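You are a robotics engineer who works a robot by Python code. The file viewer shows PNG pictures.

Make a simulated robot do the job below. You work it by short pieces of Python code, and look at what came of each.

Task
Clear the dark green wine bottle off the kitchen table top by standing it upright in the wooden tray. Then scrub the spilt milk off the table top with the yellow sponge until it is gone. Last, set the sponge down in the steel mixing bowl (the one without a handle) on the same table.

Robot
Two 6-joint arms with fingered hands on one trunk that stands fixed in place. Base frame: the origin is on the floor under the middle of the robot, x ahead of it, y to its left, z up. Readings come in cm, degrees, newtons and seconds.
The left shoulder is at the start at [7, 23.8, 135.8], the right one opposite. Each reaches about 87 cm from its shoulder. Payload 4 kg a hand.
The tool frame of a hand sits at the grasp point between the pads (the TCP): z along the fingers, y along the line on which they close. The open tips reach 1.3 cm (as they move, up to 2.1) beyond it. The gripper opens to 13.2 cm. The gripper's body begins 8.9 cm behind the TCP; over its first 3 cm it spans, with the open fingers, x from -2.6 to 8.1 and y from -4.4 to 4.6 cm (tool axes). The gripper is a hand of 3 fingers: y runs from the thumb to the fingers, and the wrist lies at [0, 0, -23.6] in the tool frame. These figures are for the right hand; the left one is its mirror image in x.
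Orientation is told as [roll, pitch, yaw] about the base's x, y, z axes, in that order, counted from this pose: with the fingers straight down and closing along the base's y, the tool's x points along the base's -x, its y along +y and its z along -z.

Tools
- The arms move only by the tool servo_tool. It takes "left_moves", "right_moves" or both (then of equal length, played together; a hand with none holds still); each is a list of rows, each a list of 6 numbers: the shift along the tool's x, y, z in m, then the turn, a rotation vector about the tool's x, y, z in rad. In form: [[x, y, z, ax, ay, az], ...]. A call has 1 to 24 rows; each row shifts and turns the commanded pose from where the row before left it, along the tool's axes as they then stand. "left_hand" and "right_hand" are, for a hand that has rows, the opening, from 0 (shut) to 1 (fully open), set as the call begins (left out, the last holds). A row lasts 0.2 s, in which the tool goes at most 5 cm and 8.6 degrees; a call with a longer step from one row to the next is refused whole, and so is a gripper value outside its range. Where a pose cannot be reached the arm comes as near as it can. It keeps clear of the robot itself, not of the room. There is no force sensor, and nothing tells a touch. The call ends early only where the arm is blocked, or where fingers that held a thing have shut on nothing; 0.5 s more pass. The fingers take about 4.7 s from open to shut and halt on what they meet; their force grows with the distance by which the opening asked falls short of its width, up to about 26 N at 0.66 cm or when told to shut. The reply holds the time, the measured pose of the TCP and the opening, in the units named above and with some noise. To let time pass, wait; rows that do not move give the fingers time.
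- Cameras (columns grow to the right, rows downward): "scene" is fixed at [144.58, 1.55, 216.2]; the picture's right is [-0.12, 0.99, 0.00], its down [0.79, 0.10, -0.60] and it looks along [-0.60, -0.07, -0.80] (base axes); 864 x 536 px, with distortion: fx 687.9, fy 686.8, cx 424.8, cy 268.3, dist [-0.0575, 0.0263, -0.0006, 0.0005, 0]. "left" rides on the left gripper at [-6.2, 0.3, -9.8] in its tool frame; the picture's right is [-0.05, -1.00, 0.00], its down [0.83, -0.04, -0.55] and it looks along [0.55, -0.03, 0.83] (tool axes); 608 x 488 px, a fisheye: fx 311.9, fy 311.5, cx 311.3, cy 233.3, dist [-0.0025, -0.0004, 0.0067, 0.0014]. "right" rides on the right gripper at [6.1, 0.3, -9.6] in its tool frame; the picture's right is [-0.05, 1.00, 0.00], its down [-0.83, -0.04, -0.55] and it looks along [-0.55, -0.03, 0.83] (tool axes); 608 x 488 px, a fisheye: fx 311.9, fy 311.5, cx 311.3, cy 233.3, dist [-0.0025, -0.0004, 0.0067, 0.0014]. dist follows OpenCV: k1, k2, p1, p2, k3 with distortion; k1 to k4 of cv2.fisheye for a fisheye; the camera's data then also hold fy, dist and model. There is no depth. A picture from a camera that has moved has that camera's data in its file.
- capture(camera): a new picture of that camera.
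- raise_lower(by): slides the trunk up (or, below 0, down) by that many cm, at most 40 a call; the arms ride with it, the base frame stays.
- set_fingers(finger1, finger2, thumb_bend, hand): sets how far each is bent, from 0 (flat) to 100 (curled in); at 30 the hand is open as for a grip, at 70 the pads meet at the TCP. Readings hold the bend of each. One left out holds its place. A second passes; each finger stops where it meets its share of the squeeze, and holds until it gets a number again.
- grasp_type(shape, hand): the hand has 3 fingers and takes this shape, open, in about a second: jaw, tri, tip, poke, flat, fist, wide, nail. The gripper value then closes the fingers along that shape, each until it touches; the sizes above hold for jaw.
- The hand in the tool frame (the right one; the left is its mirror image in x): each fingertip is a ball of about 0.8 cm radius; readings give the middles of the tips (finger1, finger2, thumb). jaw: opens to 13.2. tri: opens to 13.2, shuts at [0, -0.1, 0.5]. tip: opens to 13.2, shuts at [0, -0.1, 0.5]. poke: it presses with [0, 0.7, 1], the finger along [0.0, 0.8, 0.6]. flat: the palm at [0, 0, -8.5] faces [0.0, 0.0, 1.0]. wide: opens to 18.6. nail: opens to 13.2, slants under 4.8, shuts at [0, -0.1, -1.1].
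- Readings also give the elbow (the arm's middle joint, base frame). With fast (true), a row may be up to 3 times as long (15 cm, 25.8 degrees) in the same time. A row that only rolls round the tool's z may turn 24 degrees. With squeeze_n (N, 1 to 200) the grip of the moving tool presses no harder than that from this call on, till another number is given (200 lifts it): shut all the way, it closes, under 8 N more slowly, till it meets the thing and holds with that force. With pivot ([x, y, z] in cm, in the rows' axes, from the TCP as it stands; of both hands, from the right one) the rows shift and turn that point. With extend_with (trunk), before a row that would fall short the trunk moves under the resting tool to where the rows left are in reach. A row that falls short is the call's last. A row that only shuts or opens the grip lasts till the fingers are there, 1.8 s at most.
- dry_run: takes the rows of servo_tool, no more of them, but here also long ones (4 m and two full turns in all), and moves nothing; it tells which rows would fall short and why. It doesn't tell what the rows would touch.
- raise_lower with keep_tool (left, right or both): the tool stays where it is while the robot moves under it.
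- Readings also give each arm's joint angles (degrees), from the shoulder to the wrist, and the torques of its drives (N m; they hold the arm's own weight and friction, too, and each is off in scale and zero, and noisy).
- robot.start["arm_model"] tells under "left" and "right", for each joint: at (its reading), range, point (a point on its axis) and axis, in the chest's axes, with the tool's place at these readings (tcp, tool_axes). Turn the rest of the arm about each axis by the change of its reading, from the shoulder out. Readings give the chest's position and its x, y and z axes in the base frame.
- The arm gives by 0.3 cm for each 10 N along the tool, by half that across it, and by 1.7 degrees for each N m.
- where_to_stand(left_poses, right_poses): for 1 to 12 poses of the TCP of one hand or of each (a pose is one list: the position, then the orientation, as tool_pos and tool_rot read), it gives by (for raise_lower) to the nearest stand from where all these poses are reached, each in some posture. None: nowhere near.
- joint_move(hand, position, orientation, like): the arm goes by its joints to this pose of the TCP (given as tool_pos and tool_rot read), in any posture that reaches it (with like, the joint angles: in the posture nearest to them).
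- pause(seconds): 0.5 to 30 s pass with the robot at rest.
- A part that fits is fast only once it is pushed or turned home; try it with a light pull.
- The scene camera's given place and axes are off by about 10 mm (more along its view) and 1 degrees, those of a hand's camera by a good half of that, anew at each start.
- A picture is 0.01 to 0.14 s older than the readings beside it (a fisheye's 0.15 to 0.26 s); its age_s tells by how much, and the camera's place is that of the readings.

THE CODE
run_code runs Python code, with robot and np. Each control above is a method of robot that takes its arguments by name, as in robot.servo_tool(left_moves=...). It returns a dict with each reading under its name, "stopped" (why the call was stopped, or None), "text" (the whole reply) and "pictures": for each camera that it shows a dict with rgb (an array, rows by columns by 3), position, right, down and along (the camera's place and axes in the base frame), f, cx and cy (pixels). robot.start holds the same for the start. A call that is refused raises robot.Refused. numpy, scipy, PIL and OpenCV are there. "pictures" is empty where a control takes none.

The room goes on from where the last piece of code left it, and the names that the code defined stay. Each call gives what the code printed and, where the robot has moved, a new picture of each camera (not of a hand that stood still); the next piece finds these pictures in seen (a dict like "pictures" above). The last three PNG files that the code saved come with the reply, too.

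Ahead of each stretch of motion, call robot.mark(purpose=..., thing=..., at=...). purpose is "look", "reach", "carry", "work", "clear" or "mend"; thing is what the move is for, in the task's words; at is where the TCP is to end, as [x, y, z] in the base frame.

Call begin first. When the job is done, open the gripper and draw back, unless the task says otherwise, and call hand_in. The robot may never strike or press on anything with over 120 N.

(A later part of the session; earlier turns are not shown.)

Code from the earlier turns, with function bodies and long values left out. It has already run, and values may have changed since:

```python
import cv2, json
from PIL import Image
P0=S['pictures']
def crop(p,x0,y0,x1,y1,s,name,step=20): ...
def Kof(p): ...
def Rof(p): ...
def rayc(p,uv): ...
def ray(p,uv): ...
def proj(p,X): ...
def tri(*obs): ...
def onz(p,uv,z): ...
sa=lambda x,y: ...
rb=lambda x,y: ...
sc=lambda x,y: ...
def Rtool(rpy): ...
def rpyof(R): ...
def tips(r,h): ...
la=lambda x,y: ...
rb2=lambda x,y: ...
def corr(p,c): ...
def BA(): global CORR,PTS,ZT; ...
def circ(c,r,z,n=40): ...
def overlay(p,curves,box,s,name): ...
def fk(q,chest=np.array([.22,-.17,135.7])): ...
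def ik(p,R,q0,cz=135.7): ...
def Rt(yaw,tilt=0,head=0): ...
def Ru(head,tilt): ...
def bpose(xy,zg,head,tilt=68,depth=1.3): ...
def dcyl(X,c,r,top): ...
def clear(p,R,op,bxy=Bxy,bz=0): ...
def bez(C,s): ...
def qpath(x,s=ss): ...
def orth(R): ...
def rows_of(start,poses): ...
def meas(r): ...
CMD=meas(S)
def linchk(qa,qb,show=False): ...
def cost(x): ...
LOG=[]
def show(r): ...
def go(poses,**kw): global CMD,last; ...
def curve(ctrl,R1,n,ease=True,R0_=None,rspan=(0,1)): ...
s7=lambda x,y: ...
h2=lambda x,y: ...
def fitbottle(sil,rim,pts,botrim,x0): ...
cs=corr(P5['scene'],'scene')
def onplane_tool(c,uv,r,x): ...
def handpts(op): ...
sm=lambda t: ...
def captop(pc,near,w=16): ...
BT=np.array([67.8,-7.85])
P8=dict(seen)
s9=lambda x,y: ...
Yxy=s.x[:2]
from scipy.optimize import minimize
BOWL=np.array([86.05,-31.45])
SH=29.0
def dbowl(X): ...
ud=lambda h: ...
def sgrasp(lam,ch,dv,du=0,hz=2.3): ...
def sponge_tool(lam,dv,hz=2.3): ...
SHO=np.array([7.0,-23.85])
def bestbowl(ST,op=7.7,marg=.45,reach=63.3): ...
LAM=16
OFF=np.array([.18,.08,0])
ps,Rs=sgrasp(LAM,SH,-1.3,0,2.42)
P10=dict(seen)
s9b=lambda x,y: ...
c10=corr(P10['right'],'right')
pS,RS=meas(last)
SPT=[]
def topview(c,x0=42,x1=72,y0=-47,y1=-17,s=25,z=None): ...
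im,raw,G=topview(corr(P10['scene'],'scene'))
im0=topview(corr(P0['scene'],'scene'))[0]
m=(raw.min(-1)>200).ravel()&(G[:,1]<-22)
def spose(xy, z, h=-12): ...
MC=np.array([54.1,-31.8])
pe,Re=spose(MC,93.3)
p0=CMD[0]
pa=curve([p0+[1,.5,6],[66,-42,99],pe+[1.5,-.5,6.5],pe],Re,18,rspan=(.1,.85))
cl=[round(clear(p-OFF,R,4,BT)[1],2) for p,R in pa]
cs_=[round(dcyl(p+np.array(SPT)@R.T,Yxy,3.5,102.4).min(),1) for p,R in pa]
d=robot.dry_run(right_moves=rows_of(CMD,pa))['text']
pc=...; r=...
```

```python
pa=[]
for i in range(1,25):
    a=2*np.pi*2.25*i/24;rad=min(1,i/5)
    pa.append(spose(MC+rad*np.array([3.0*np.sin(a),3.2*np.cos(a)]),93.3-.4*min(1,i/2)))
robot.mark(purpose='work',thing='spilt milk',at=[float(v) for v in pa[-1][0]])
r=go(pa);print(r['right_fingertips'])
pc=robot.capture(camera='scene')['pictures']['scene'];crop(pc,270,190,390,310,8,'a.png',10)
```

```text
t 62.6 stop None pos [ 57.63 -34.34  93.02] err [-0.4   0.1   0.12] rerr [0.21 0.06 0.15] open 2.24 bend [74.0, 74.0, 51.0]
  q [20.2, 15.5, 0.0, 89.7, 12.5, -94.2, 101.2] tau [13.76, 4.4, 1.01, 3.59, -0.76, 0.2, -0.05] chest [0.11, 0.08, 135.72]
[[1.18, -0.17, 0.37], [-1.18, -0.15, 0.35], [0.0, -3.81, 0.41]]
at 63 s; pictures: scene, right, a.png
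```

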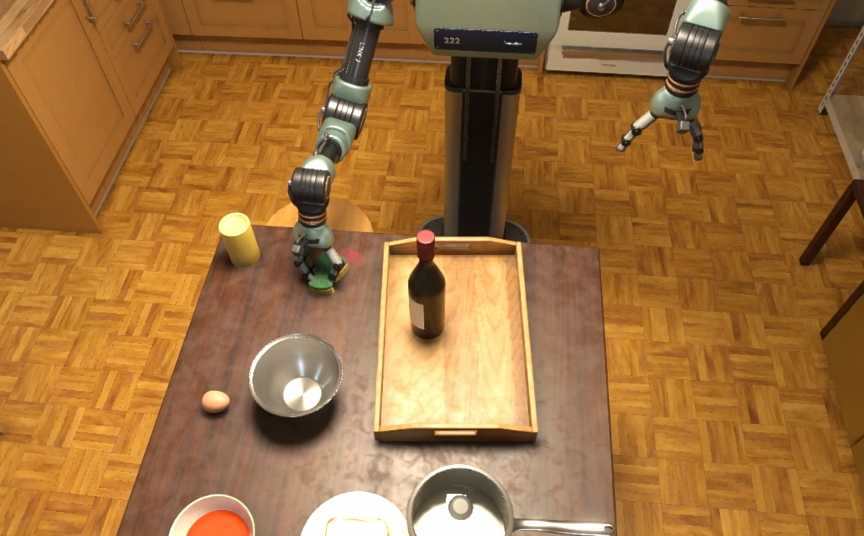

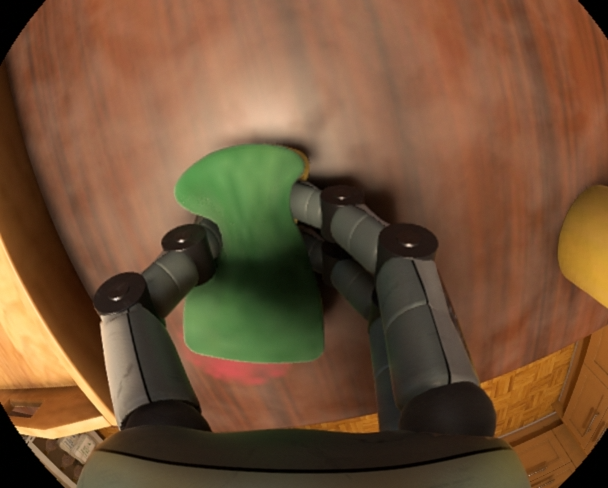

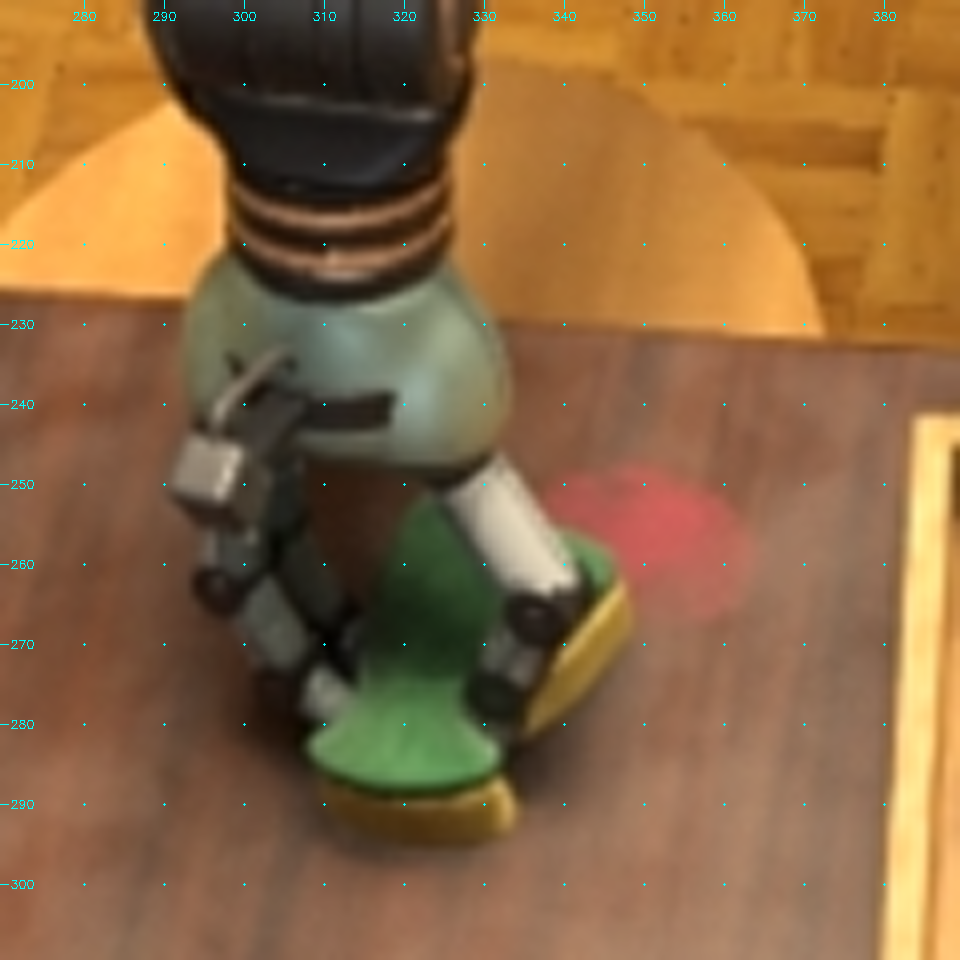

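```python
W=np.array([[57.1,-31.8],[55.5,-33.8],[50,-34.3],[57.5,-33.3],[49.5,-31.8],[58,-30.3],[51,-29.2],[50,-31.5],[58,-32.3],[65.5,-33.5]])
NS=[1,2,3,3,3,3,1,3,4];pa=[]
for a,b,n in zip(W[:-1],W[1:],NS):
    for k in range(1,n+1): pa.append(spose(a+(b-a)*k/n,92.85))
for k,dz in ((-3,.3),(-2,1.4),(-1,3.0)): pa[k]=(pa[k][0]+[0,0,dz],pa[k][1])
robot.mark(purpose='work',thing='spilt milk',at=[float(v) for v in pa[-1][0]])
r=go(pa);print(r['right_fingertips'])
pc=robot.capture(camera='scene')['pictures']['scene'];crop(pc,270,200,390,320,8,'a.png',10)
pr_=robot.capture(camera='right')['pictures']['right']
Image.fromarray(np.hstack([topview(corr(pc,'scene'))[0],topview(corr(pr_,'right'))[0]])).save('b.png')
```

```text
t 68.2 stop None pos [ 66.25 -36.1   95.89] err [-0.18  0.04  0.04] rerr [ 0.02  0.1  -0.1 ] open 2.21 bend [74.0, 73.0, 51.0]
  q [38.2, 13.5, 0.0, 66.9, 9.1, -89.7, 96.3] tau [21.85, 2.66, 0.98, 5.65, -0.04, 0.28, -0.07] chest [0.31, -0.03, 135.73]
[[1.18, -0.17, 0.37], [-1.25, -0.1, 0.46], [0.0, -3.81, 0.41]]
at 68 s; pictures: scene, right, a.png, b.png
```

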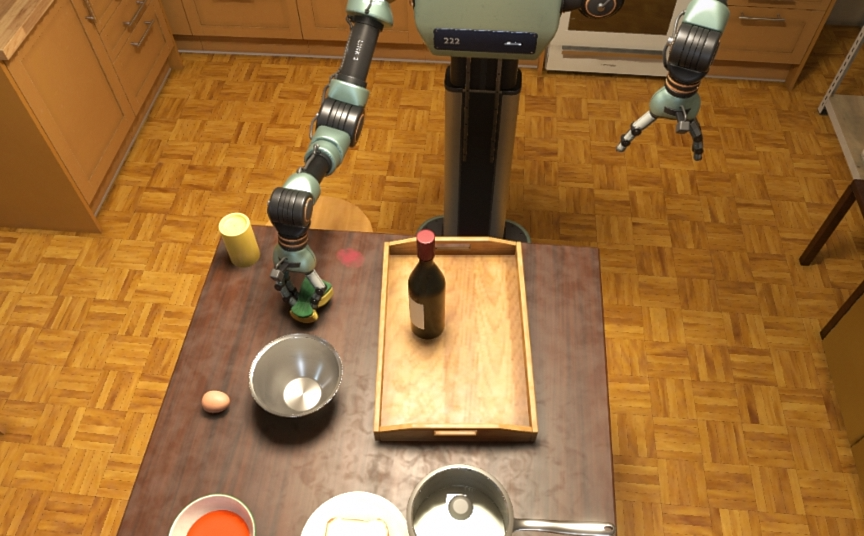

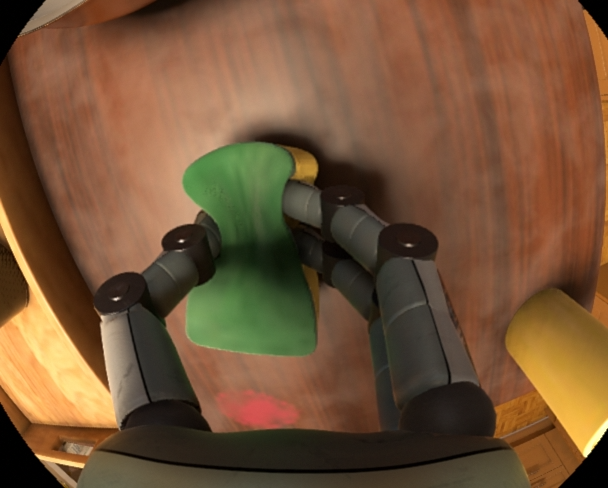

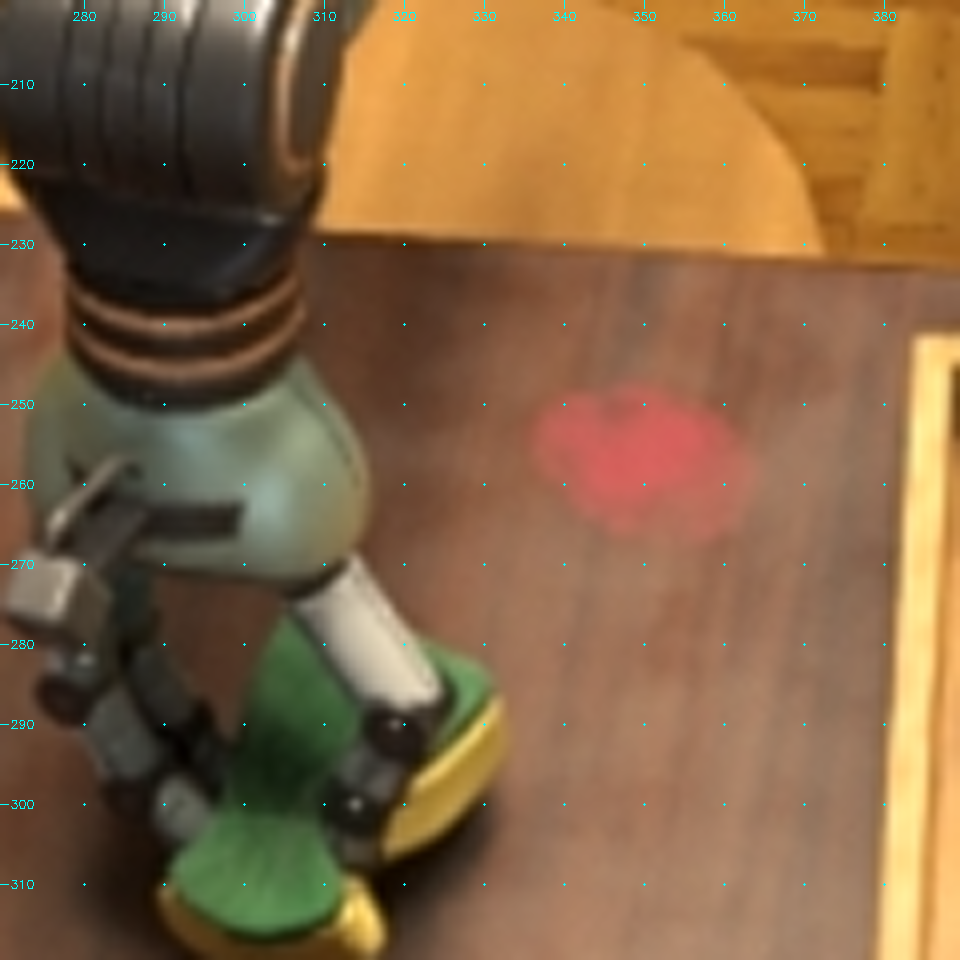

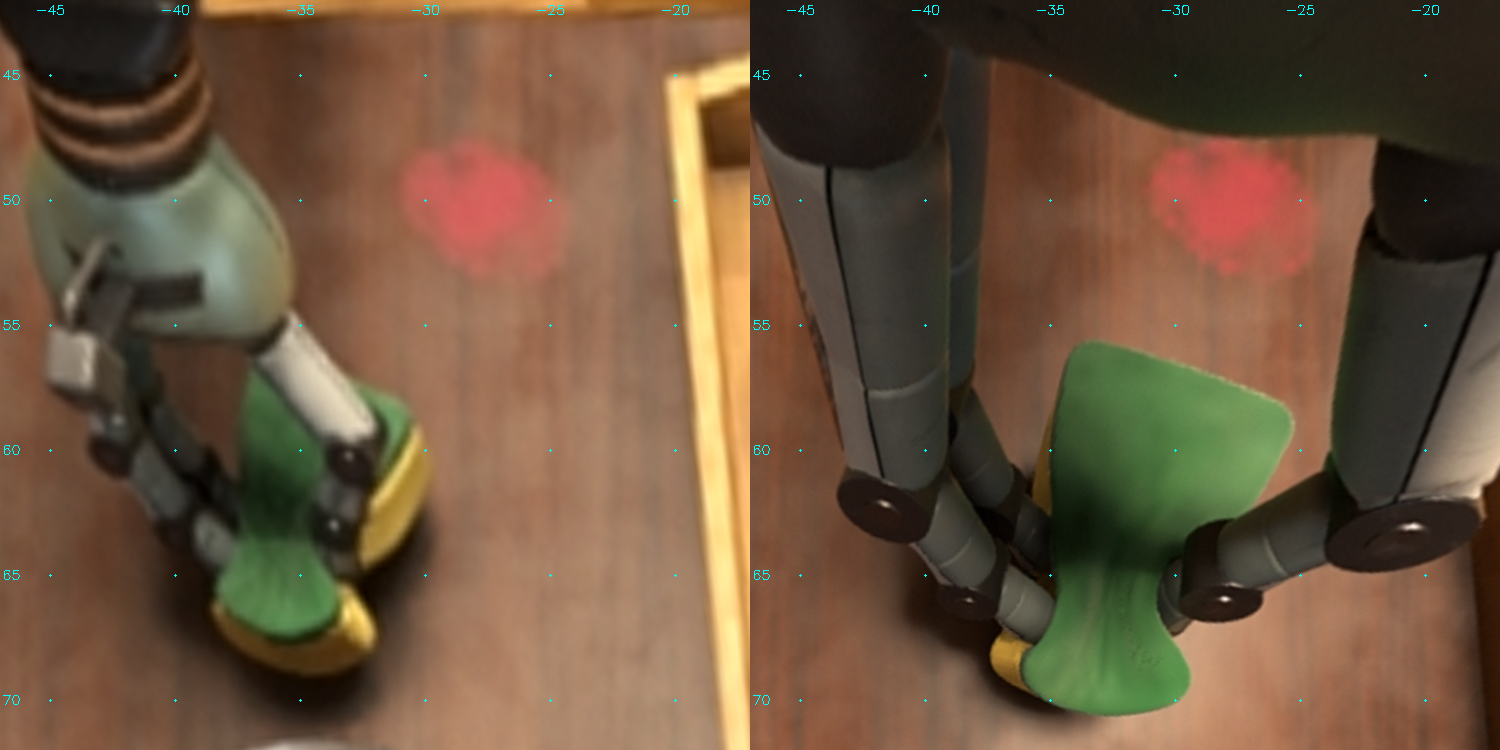

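```python
def handpts2(yf,yt):
    A=handpts(max(0,2*(yf-.82)));Bq=handpts(max(0,2*(yt-.82)));H=A.copy();H[2:27:3]=Bq[2:27:3];return H
top=np.array(SPT);bot=top+RS.T@np.array([0,0,-3.05]);ST=np.vstack([top,bot])
def best2(H,ST,marg=.7,reach=63.0):
    def un(x): return x[:3],Ru(x[3],x[4])
    cons=[{'type':'ineq','fun':lambda x:dbowl(un(x)[0]+H[:,:3]@un(x)[1].T)-H[:,3]-marg},{'type':'ineq','fun':lambda x:dbowl(un(x)[0]+ST@un(x)[1].T)},
      {'type':'ineq','fun':lambda x:reach-np.linalg.norm((un(x)[0]-23.63*un(x)[1][:,2])[:2]-SHO)}]
    s=minimize(lambda x:(un(x)[0]+un(x)[1]@ST.mean(0))[2]+.01*(x[3]+5)**2,[86,-33,99,-6,44],constraints=cons,method='SLSQP',options=dict(maxiter=200))
    p,R=un(s.x);print(s.x,p+R@ST.mean(0),dbowl(p+ST@R.T),(dbowl(p+H[:,:3]@R.T)-H[:,3]).min());return p,R
Hg=handpts2(-.17,3.85)
pb,Rb=best2(Hg,ST)
ph=np.array([85.,pb[1],107.3]);p0=CMD[0]
pa=curve([p0+[1.5,.2,9],ph+[-11,-.7,2.5],ph],Rb,14)
for p,R in pa: print(p,round(dbowl(p+ST@R.T).min(),1),round((dbowl(p+Hg[:,:3]@R.T)-Hg[:,3]).min(),1),round((p+ST@R.T)[:,2].min(),1))
d=robot.dry_run(right_moves=rows_of(CMD,pa))['text'];print(d)
print(robot.where_to_stand(right_poses=[[float(v) for v in np.r_[p,rpyof(Rb)]] for p in (pb,ph)])['text'])
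if d.startswith('every') and min(dbowl(p+ST@R.T).min() for p,R in pa)>2:
    robot.mark(purpose='carry',thing='yellow sponge',at=[float(v) for v in pb])
    r=go(pa)
    pc=robot.capture(camera='scene')['pictures']['scene'];pr_=robot.capture(camera='right')['pictures']['right']
    Image.fromarray(np.hstack([topview(corr(P8['scene'],'scene'))[0],topview(corr(pc,'scene'))[0]])).save('b.png')
    overlay(corr(pr_,'right'),[circ(BOWL,9.05,99.95),circ(BOWL,8.15,99.8),circ(BOWL,3.8,91.1)],(0,0,608,488),2,'a.png')
```

```text
[ 87.86 -33.12  96.81  -5.38  51.14] [ 87.44 -30.32  95.24] [ 1.93  1.09  2.89  3.75  0.   -0.    0.91  1.56] 0.700000001459208
[ 66.59 -36.11  96.71] 7.5 9.3 93.9
[ 66.89 -36.05  97.98] 6.9 8.7 95.0
[ 67.4  -35.93  99.57] 6.4 7.9 96.3
[ 68.18 -35.74 101.35] 5.3 7.2 97.8
[ 69.32 -35.46 103.18] 4.2 6.5 99.4
[ 70.85 -35.1  104.87] 4.0 6.1 100.8
[ 72.75 -34.69 106.26] 4.7 6.0 101.9
[ 74.9  -34.29 107.22] 5.8 6.2 102.5
[ 77.12 -33.94 107.76] 5.1 5.9 102.8
[ 79.27 -33.65 107.94] 3.5 5.9 102.8
[ 81.21 -33.43 107.89] 2.5 6.2 102.5
[ 82.86 -33.28 107.7 ] 2.5 6.7 102.2
[ 84.15 -33.18 107.48] 3.2 7.1 101.8
[ 85.   -33.12 107.3 ] 3.4 7.3 101.6
every row is in reach
right fingertips at the last pose, as now bent (base frame): [[85.8, -33.0, 108.1], [84.4, -32.9, 106.1], [85.4, -29.2, 107.1]]
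by: None
t 71.6 stop None pos [ 84.75 -33.09 107.47] err [-0.25  0.03  0.17] rerr [-0.07 -0.06  0.3 ] open 2.21 bend [74.0, 73.0, 51.0]
  q [54.7, 7.8, 0.0, 45.1, 5.0, -48.6, 89.4] tau [24.85, 2.73, 1.36, 6.16, 0.22, 0.72, 0.0] chest [0.34, -0.02, 135.73]
at 72 s; pictures: scene, right, b.png, a.png
```

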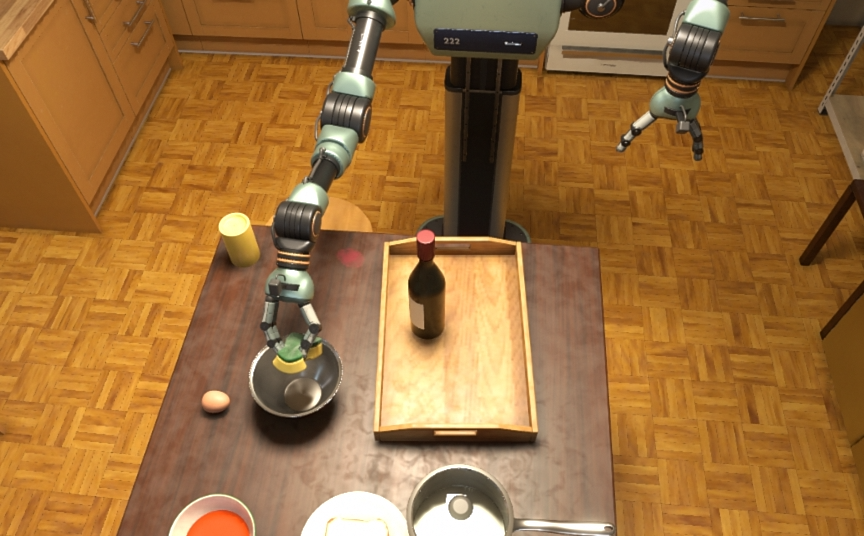

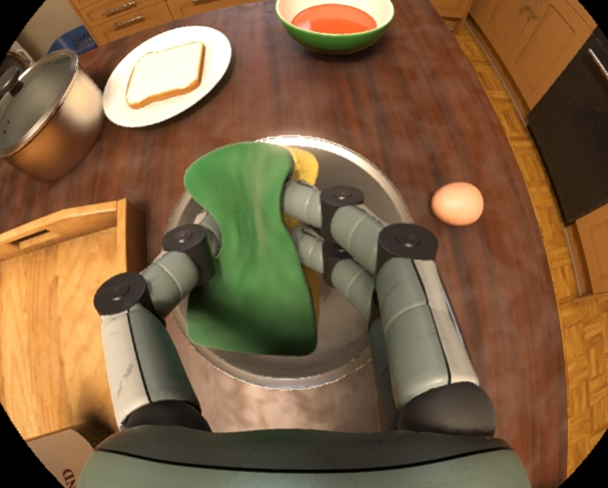

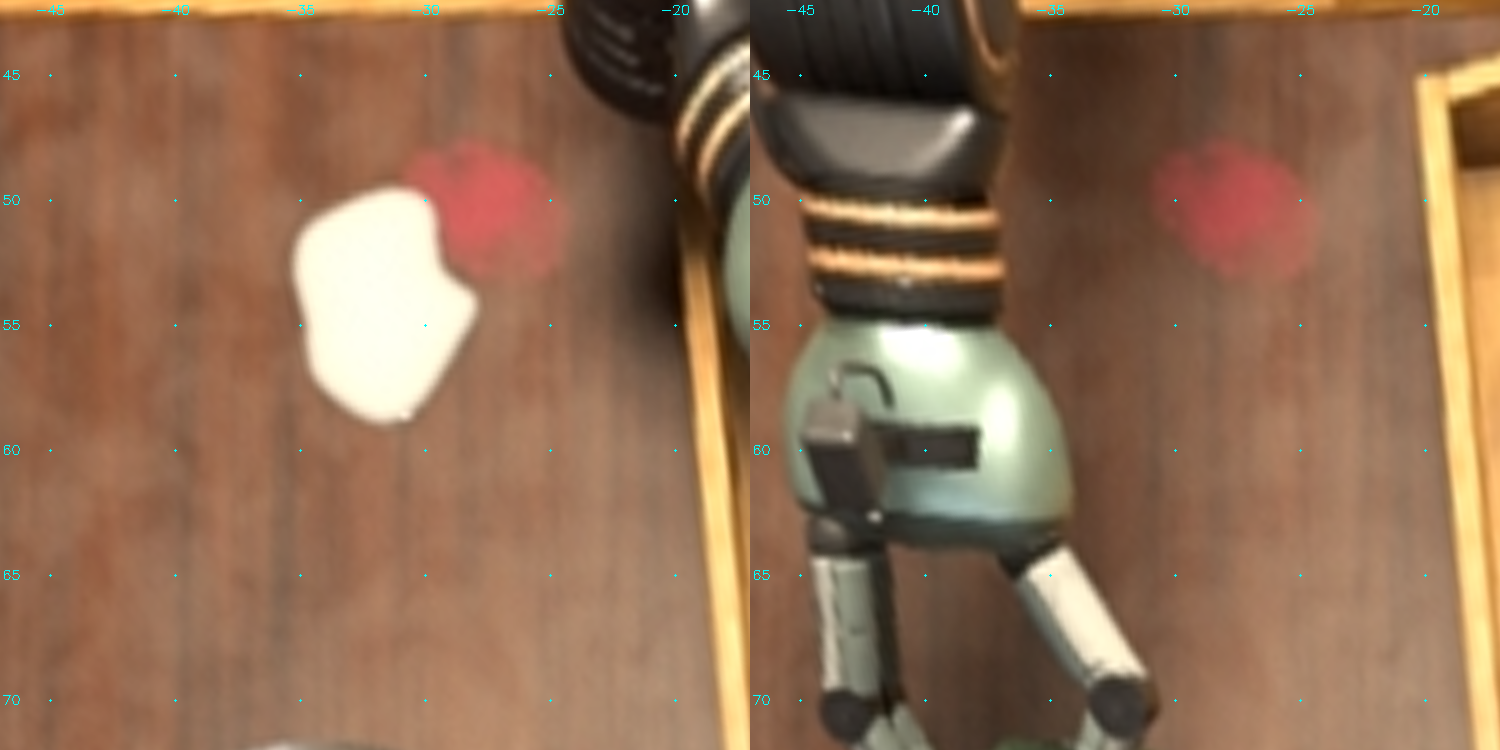

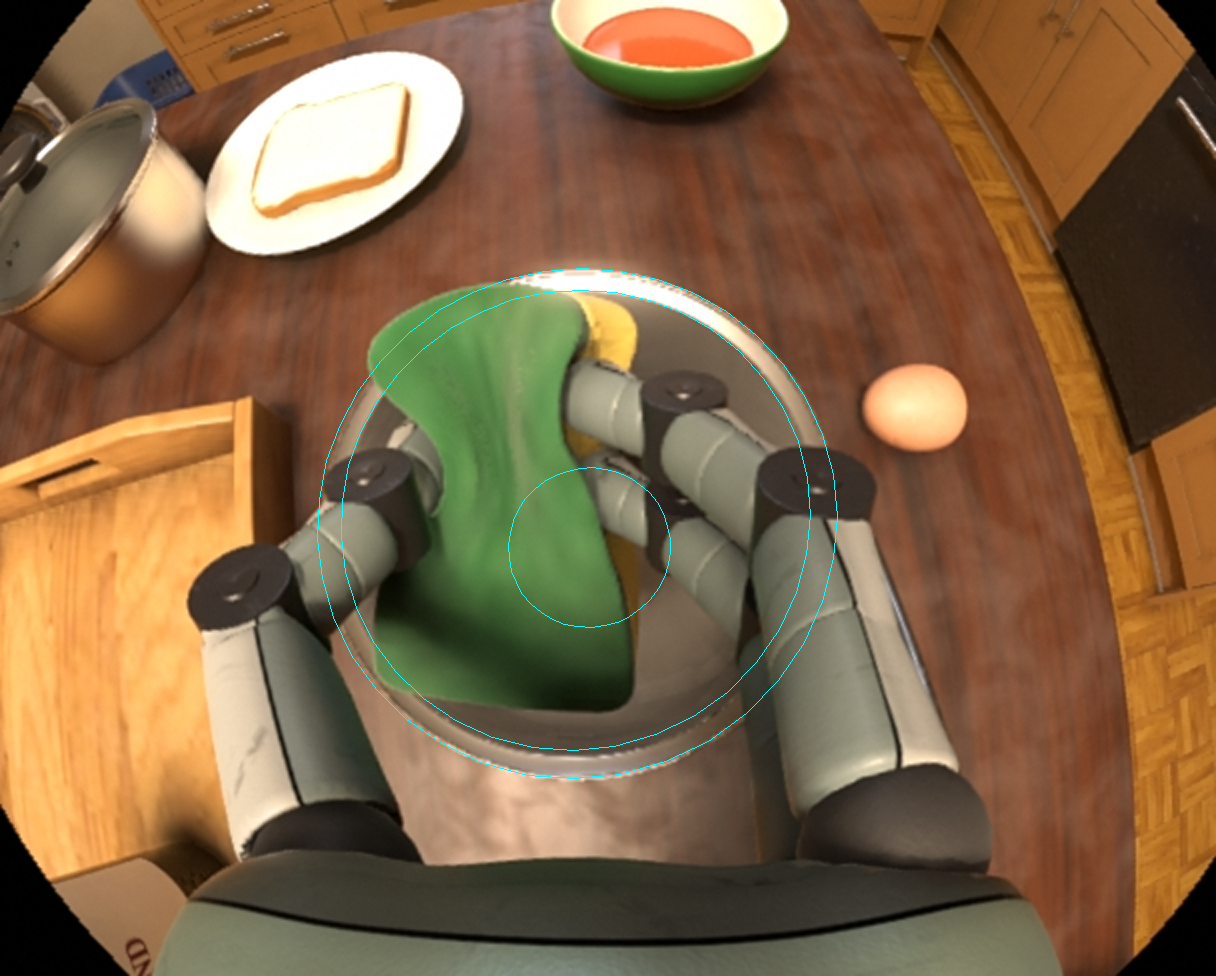

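```python
sh=np.r_[SHO,135.75]
for dx in (0.5,1,1.5,2,2.5,3):
    p=CMD[0]+[dx,0,0];w=p-23.63*Rb[:,2]
    print(dx,round(np.linalg.norm(w-sh),2),ik(p,Rb,last['right_joint angles'])[0][3].round(1),robot.dry_run(right_moves=rows_of(CMD,[(p,Rb)]))['text'].split('\n')[0][:150])
for reach in (62.7,62.3,61.8,61):
    p,R=best2(Hg,ST,reach=reach)
    print(reach,robot.where_to_stand(right_poses=[[float(v) for v in np.r_[p,rpyof(R)]]])['text'],robot.dry_run(right_moves=rows_of(CMD,[(p,R)]))['text'].split('\n')[0])
```

```text
0.5 62.16 37.3 every row is in reach
1 62.65 33.1 every row is in reach
1.5 63.13 28.1 every row is in reach
2 63.62 20.8 every row is in reach
2.5 64.1 10.8 every row is in reach
3 64.59 10.8 right hand would fall short: row 1 (row 1: the arm is stretched; short by 0.3 cm and 0.0 degrees; the last pose is in reach with the trunk moved by -5
[ 87.8  -33.03  96.93  -5.65  52.02] [ 87.41 -30.23  95.35] [ 1.98  1.04  2.91  3.89  0.07 -0.    0.97  1.69] 0.6999999999777686
62.7 by: None right hand would fall short: row 1 (row 1: the arm is stretched; short by 5.4 cm and 0.0 degrees; the last pose is in reach with the trunk moved by -10.0 cm; with extend_with the robot looks for a place from which the rows are in reach)
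[ 87.7  -32.88  97.13  -5.66  53.14] [ 87.34 -30.09  95.54] [ 2.05  0.99  2.94  4.12  0.2  -0.    1.05  1.9 ] 0.6999999999327355
62.3 by: None right hand would fall short: row 1 (row 1: the arm is stretched; short by 4.8 cm and 1.0 degrees; the last pose is in reach with the trunk moved by -10.0 cm; with extend_with the robot looks for a place from which the rows are in reach)
[ 87.59 -32.71  97.4   -5.6   54.68] [ 87.28 -29.92  95.79] [2.16 0.89 2.96 4.39 0.39 0.   1.13 2.15] 0.6999999992001715
61.8 by: None right hand would fall short: row 1 (row 1: the arm is stretched; short by 4.2 cm and 1.0 degrees; the last pose is in reach with the trunk moved by -10.0 cm; with extend_with the robot looks for a place from which the rows are in reach)
[ 87.43 -32.42  97.84  -5.5   57.3 ] [ 87.18 -29.64  96.2 ] [ 2.35  0.74  2.98  4.83  0.69 -0.    1.26  2.56] 0.6999999999941453
61 by: None right hand would fall short: row 1 (row 1: the arm is stretched; short by 3.1 cm and 2.0 degrees; the last pose is in reach with the trunk moved by -5.0 cm; with extend_with the robot looks for a place from which the rows are in reach)
at 72 s; pictures: scene
```

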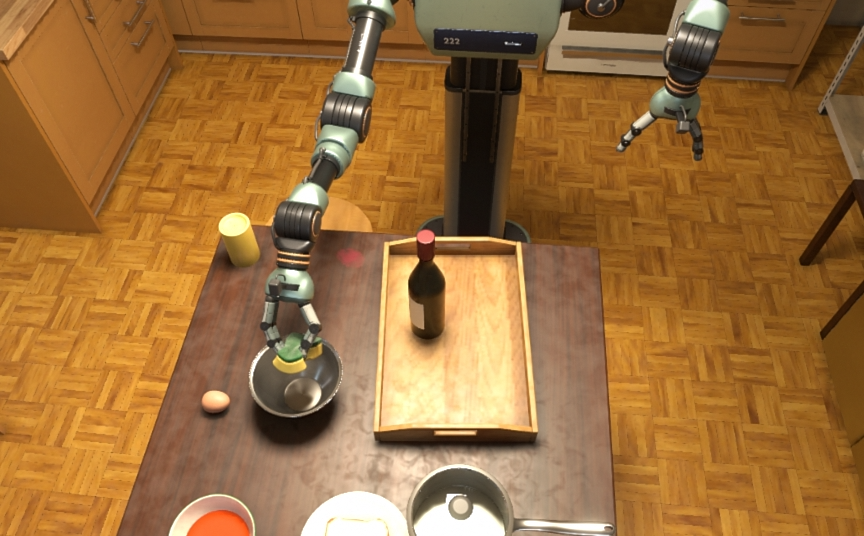

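```python
r=robot.raise_lower(by=-19,keep_tool='right');last=r;LOG.append(r);show(r);print(r['left_tool_pos'],r['right_elbow'],r['text'][:300])
pm,Rm=meas(r)
d=robot.dry_run(right_moves=[[0,0,0,0,0,0]])['text'];print(d,CMD[0]+np.array(r['right_fingertips'])@CMD[1].T,tips(r,'right'))
pa=curve([pb+OFF+[0,0,7],pb+OFF],Rb,10)
for p,R in pa: print(p,round(dbowl(p-OFF+ST@R.T).min(),1),round((dbowl(p-OFF+Hg[:,:3]@R.T)-Hg[:,3]).min(),1))
print(robot.dry_run(right_moves=rows_of(CMD,pa))['text'])
for op in (5,6.4,7.3,8):
    H=handpts(op)
    print(op,[(dy,dz,round(float((dbowl(pb+[0,dy,dz]+H[:,:3]@Rb.T)-H[:,3]).min()),2)) for dy in (1.2,1.7,2.1) for dz in (0,.5,1)])
```

```text
t 74.8 stop None pos [ 84.77 -33.04 107.5 ] err [-0.23  0.08  0.2 ] rerr [-0.11  0.15  0.22] open 2.21 bend [74.0, 73.0, 51.0]
  q [69.5, 8.1, 0.0, 51.8, 3.9, -70.1, 89.3] tau [26.05, 1.69, 0.98, 6.06, 0.13, 0.71, -0.04] chest [0.34, -0.06, 116.84]
[41.09, 36.24, 102.89] [37.78, -28.27, 108.65] t: 74.8
left_tool_pos: [41.09, 36.24, 102.89]
left_tool_rot: [0.0, 0.2, 0.0]
left_opening: 13.23
left_shape: jaw
left_bend: [30.0, 30.0, 30.0]
left_fingertips: [[-1.25, 7.41, 0.52], [1.16, 7.45, 0.5], [0.0, -7.56, 0.3]]
left_joint angles: [-8.4, 139.7, 0.0, 119.4, -47.6, 60.1, -68.5]
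left_joint torq
every row is in reach
right fingertips at the last pose, as now bent (base frame): [[85.8, -32.9, 108.1], [84.4, -32.9, 106.2], [85.4, -29.2, 107.2]] [[ 86.04 -33.05 107.99]
 [ 84.59 -32.98 106.04]
 [ 85.68 -29.36 107.04]] [[ 85.81 -32.96 108.18]
 [ 84.35 -32.9  106.24]
 [ 85.43 -29.27 107.23]]
[ 85.38 -33.11 106.84] 3.3 7.0
[ 85.91 -33.1  106.07] 3.1 6.5
[ 86.49 -33.08 105.02] 3.0 5.9
[ 87.02 -33.07 103.75] 2.7 5.0
[ 87.44 -33.06 102.34] 2.4 4.1
[ 87.74 -33.05 100.91] 2.0 2.9
[ 87.92 -33.05  99.55] 1.7 2.1
[ 88.01 -33.04  98.35] 1.0 1.5
[ 88.04 -33.04  97.41] 0.4 1.0
[ 88.04 -33.04  96.81] -0.0 0.7
every row is in reach
right fingertips at the last pose, as now bent (base frame): [[88.9, -32.9, 97.6], [87.5, -32.8, 95.7], [88.5, -29.1, 96.7]]
5 [(1.2, 0, 0.91), (1.2, 0.5, 0.98), (1.2, 1, 1.04), (1.7, 0, 1.17), (1.7, 0.5, 1.39), (1.7, 1, 1.45), (2.1, 0, 1.04), (2.1, 0.5, 1.15), (2.1, 1, 1.37)]
6.4 [(1.2, 0, 0.54), (1.2, 0.5, 0.6), (1.2, 1, 0.66), (1.7, 0, 0.96), (1.7, 0.5, 1.02), (1.7, 1, 1.08), (2.1, 0, 0.63), (2.1, 0.5, 0.78), (2.1, 1, 1.03)]
7.3 [(1.2, 0, 0.4), (1.2, 0.5, 0.46), (1.2, 1, 0.53), (1.7, 0, 0.83), (1.7, 0.5, 0.88), (1.7, 1, 0.94), (2.1, 0, 0.49), (2.1, 0.5, 0.65), (2.1, 1, 0.92)]
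8 [(1.2, 0, 0.37), (1.2, 0.5, 0.43), (1.2, 1, 0.49), (1.7, 0, 0.79), (1.7, 0.5, 0.85), (1.7, 1, 0.91), (2.1, 0, 0.45), (2.1, 0.5, 0.61), (2.1, 1, 0.89)]
at 75 s; pictures: scene, left
```

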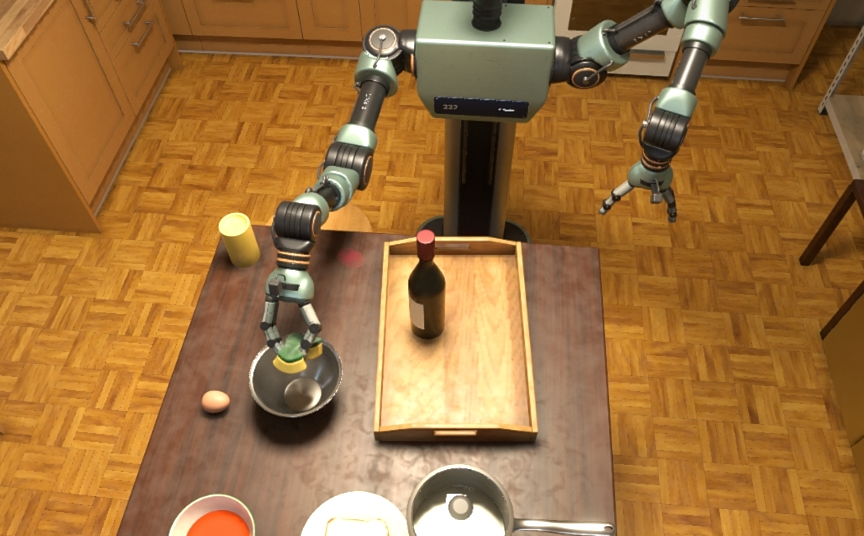

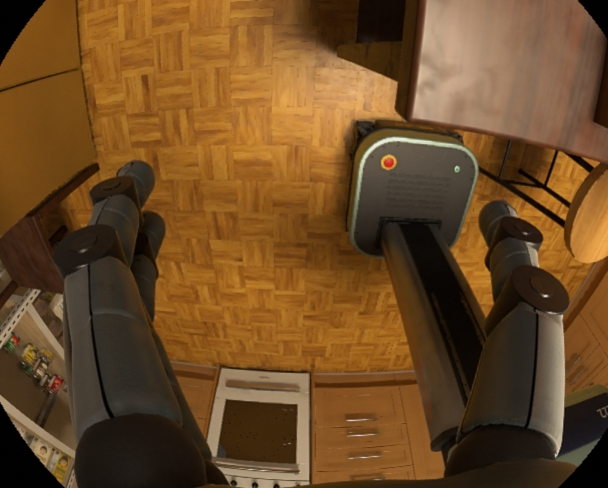

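```python
r=go(pa)
p,R=meas(r);print(dbowl(p+ST@R.T),(dbowl(p+Hg[:,:3]@R.T)-Hg[:,3]).round(1))
pc=robot.capture(camera='scene')['pictures']['scene'];pr_=robot.capture(camera='right')['pictures']['right']
BC=[circ(BOWL,9.05,99.95),circ(BOWL,3.8,91.1)]
overlay(corr(pc,'scene'),BC,(235,290,355,430),7,'a.png')
```

```text
t 77.9 stop None pos [ 87.79 -33.05  96.84] err [-0.25 -0.01  0.03] rerr [-0.11  0.15  0.12] open 2.21 bend [74.0, 73.0, 51.0]
  q [69.3, 7.2, 0.0, 32.4, 3.6, -50.5, 88.7] tau [26.55, 1.68, 1.0, 5.79, 0.29, 0.53, -0.11] chest [0.34, -0.06, 116.85]
[ 1.91  1.03  2.9   3.84  0.04 -0.03  0.95  1.65] [3.  0.8 2.7 2.5 0.7 2.8 2.2 1.3 2.6 2.2 1.3 2.6 2.9 2.4 3.4 3.5 3.1 3.8 3.5 3.1 3.8 3.4 3.4 3.6 3.  3.1 3.1 1.2 1.4 1.4 2.1 5.2 8.8 8.5]
at 78 s; pictures: scene, right, a.png
```

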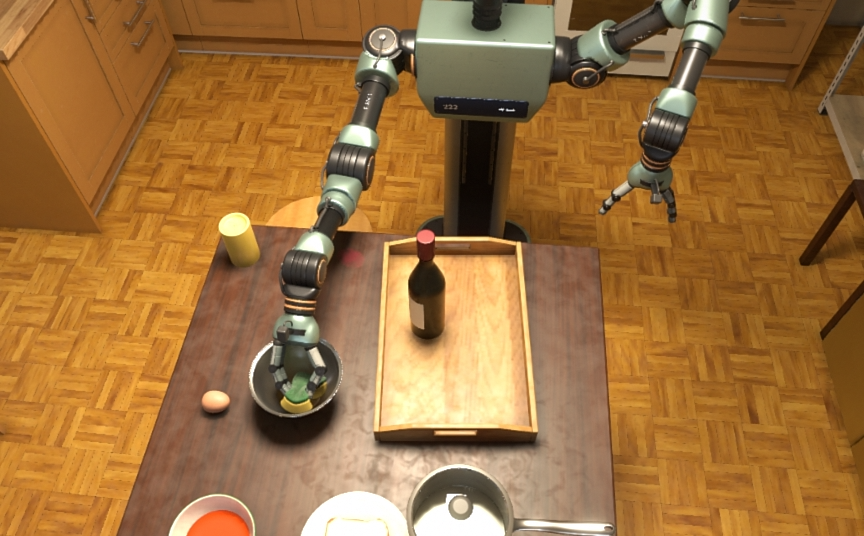

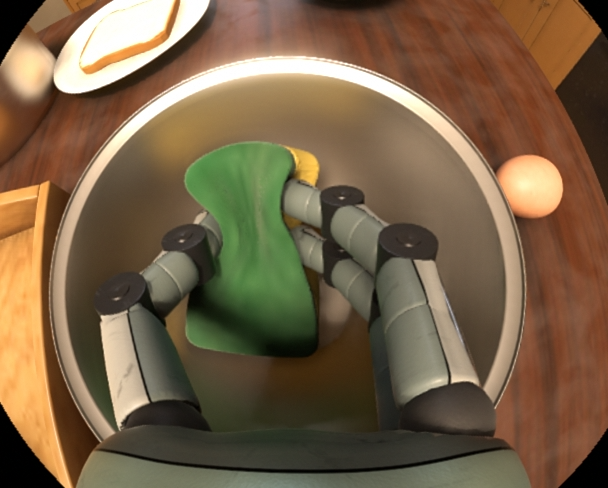

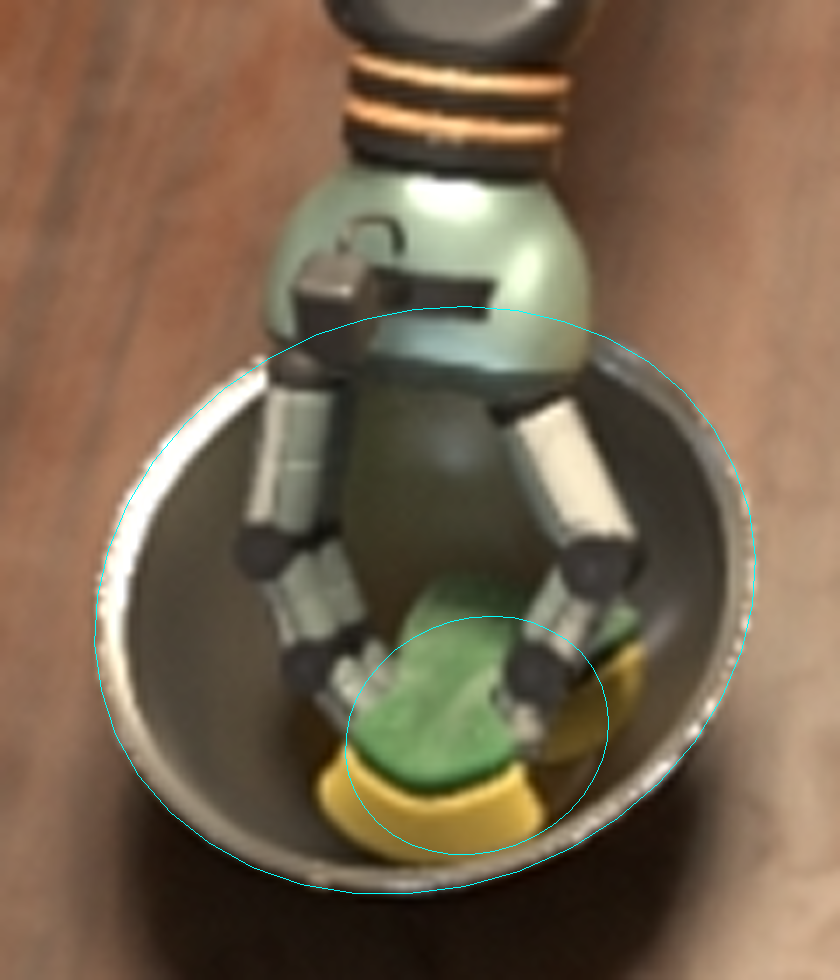

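```python
pend=np.array([70.,-33.,117.])
robot.mark(purpose='clear',thing='yellow sponge',at=[float(v) for v in pend])
p0=CMD[0]
pa=[(p0+np.array([.1,1.65,.15])*k/8,Rb) for k in range(1,9)]
r=go(pa+[pa[-1]]*6,right_hand=.6);print(r['right_fingertips'])
p,R=meas(r);H=handpts(r['right_opening']);print((dbowl(p+H[:,:3]@R.T)-H[:,3]).min())
pc=robot.capture(camera='scene')['pictures']['scene']
overlay(corr(pc,'scene'),BC,(235,290,355,430),7,'a.png')
```

```text
t 80.7 stop None pos [ 87.93 -31.23  97.02] err [-0.21  0.16  0.06] rerr [-0.07 -0.06  0.2 ] open 8.13 bend [46.0, 46.0, 45.0]
  q [69.1, 5.6, 0.0, 33.3, 1.7, -51.1, 90.5] tau [27.03, 1.25, 1.01, 6.09, 0.08, 0.6, 0.0] chest [0.34, -0.05, 116.85]
[[1.21, 4.64, 0.48], [-1.2, 4.81, 0.59], [-0.02, -4.84, 0.42]]
0.7016758716818594
at 81 s; pictures: scene, right, a.png
```

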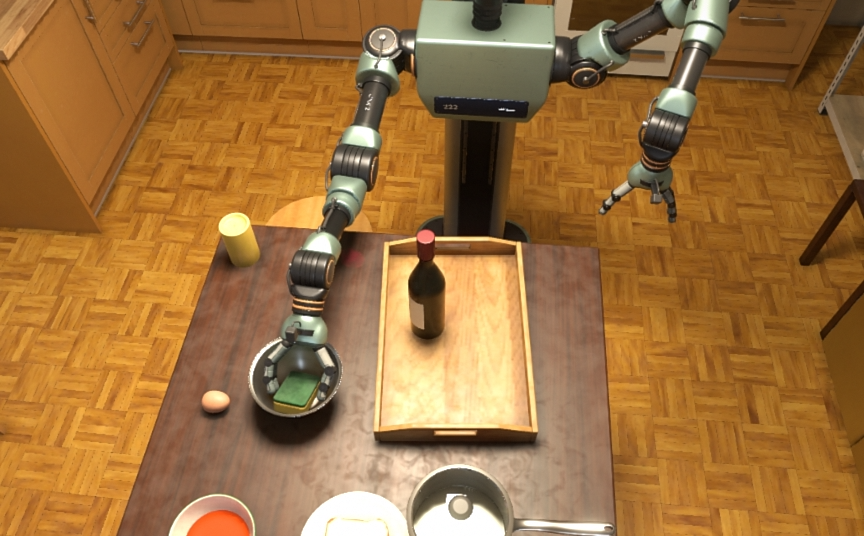

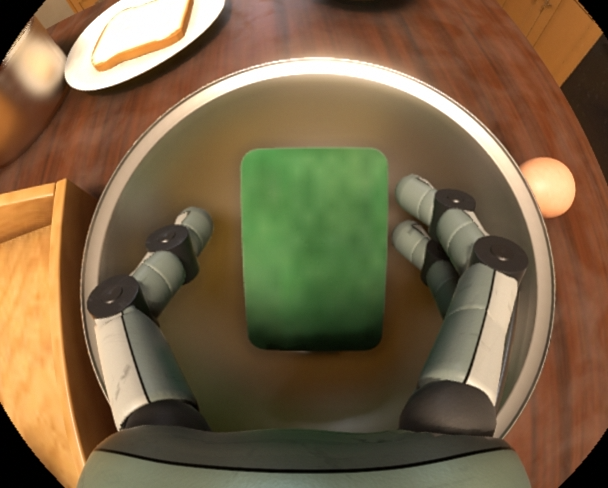

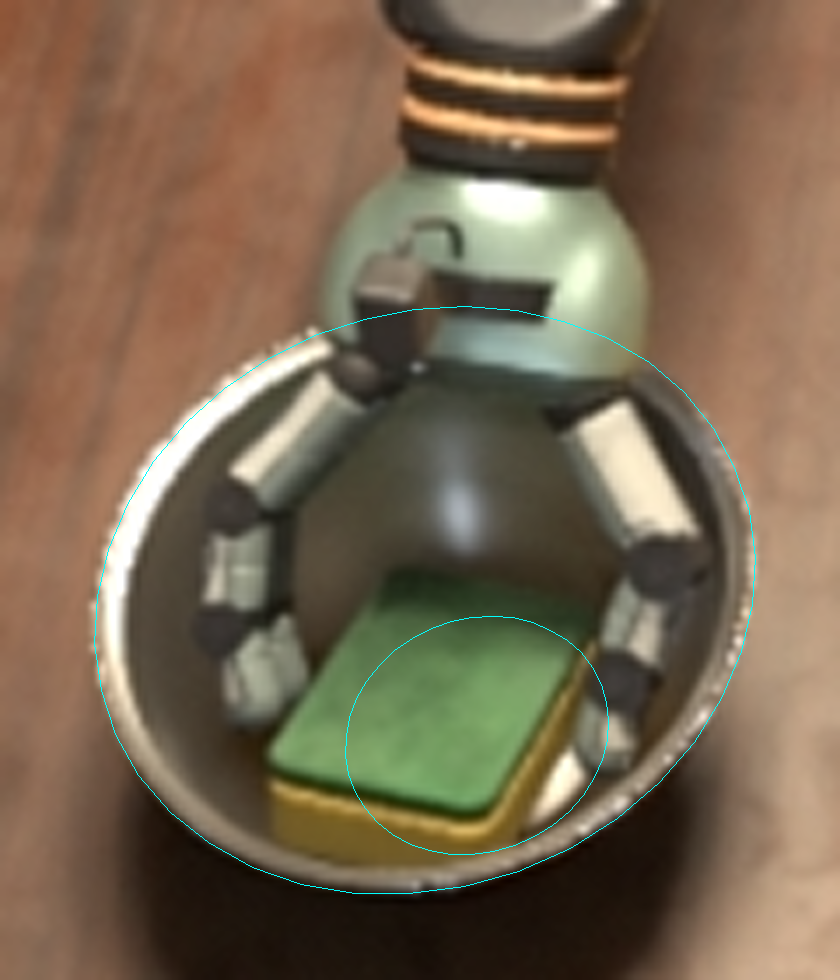

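```python
p0=CMD[0];pend=np.array([70.,-37.,114.])
pa=curve([p0+[.3,-.2,8],p0+[-2,0,16],pend],Ru(-10,55),14,rspan=(.4,1))
cl=[round(float((dbowl(p-[.21,-.16,0]+H[:,:3]@R.T)-H[:,3]).min()),2) for p,R in pa];print(cl)
d=robot.dry_run(right_moves=rows_of(CMD,pa))['text'];print(d)
if d.startswith('every') and min(cl)>.65:
    robot.mark(purpose='clear',thing='yellow sponge',at=[float(v) for v in pend])
    r=go(pa)
    pcs=[robot.capture(camera='scene')['pictures']['scene'] for _ in range(3)];pc=dict(pcs[0]);pc['rgb']=np.mean([x['rgb'] for x in pcs],0).astype(np.uint8)
    Image.fromarray(np.hstack([topview(corr(P0['scene'],'scene'),40,80,-50,-15,20)[0],topview(corr(pc,'scene'),40,80,-50,-15,20)[0]])).save('b.png')
    overlay(corr(pc,'scene'),[BC[0],circ(Yxy,3.45,102.35),PTS['egg'],np.array([PTS[k] for k in('tray','trayNL','trayFL','trayFR','tray')]),circ(BT,1.6,121.7),circ(BT,3.5,91.7)],(170,180,560,460),3,'a.png')
```

```text
[1.12, 1.52, 2.08, 3.38, 4.92, 6.57, 8.05, 9.37, 10.59, 11.88, 12.55, 13.16, 13.72, 14.14]
every row is in reach
right fingertips at the last pose, as now bent (base frame): [[70.0, -41.7, 114.8], [68.7, -41.6, 112.8], [70.9, -32.2, 113.9]]
t 84.6 stop None pos [ 69.79 -36.98 114.03] err [-0.21  0.02  0.03] rerr [ 0.06 -0.01  0.38] open 8.13 bend [46.0, 46.0, 45.0]
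  q [53.3, 19.6, 0.0, 99.1, 11.9, -97.4, 97.7] tau [21.06, 3.0, 1.32, 3.28, 0.06, 0.71, -0.12] chest [0.29, -0.08, 116.85]
at 85 s; pictures: scene, right, b.png, a.png
```

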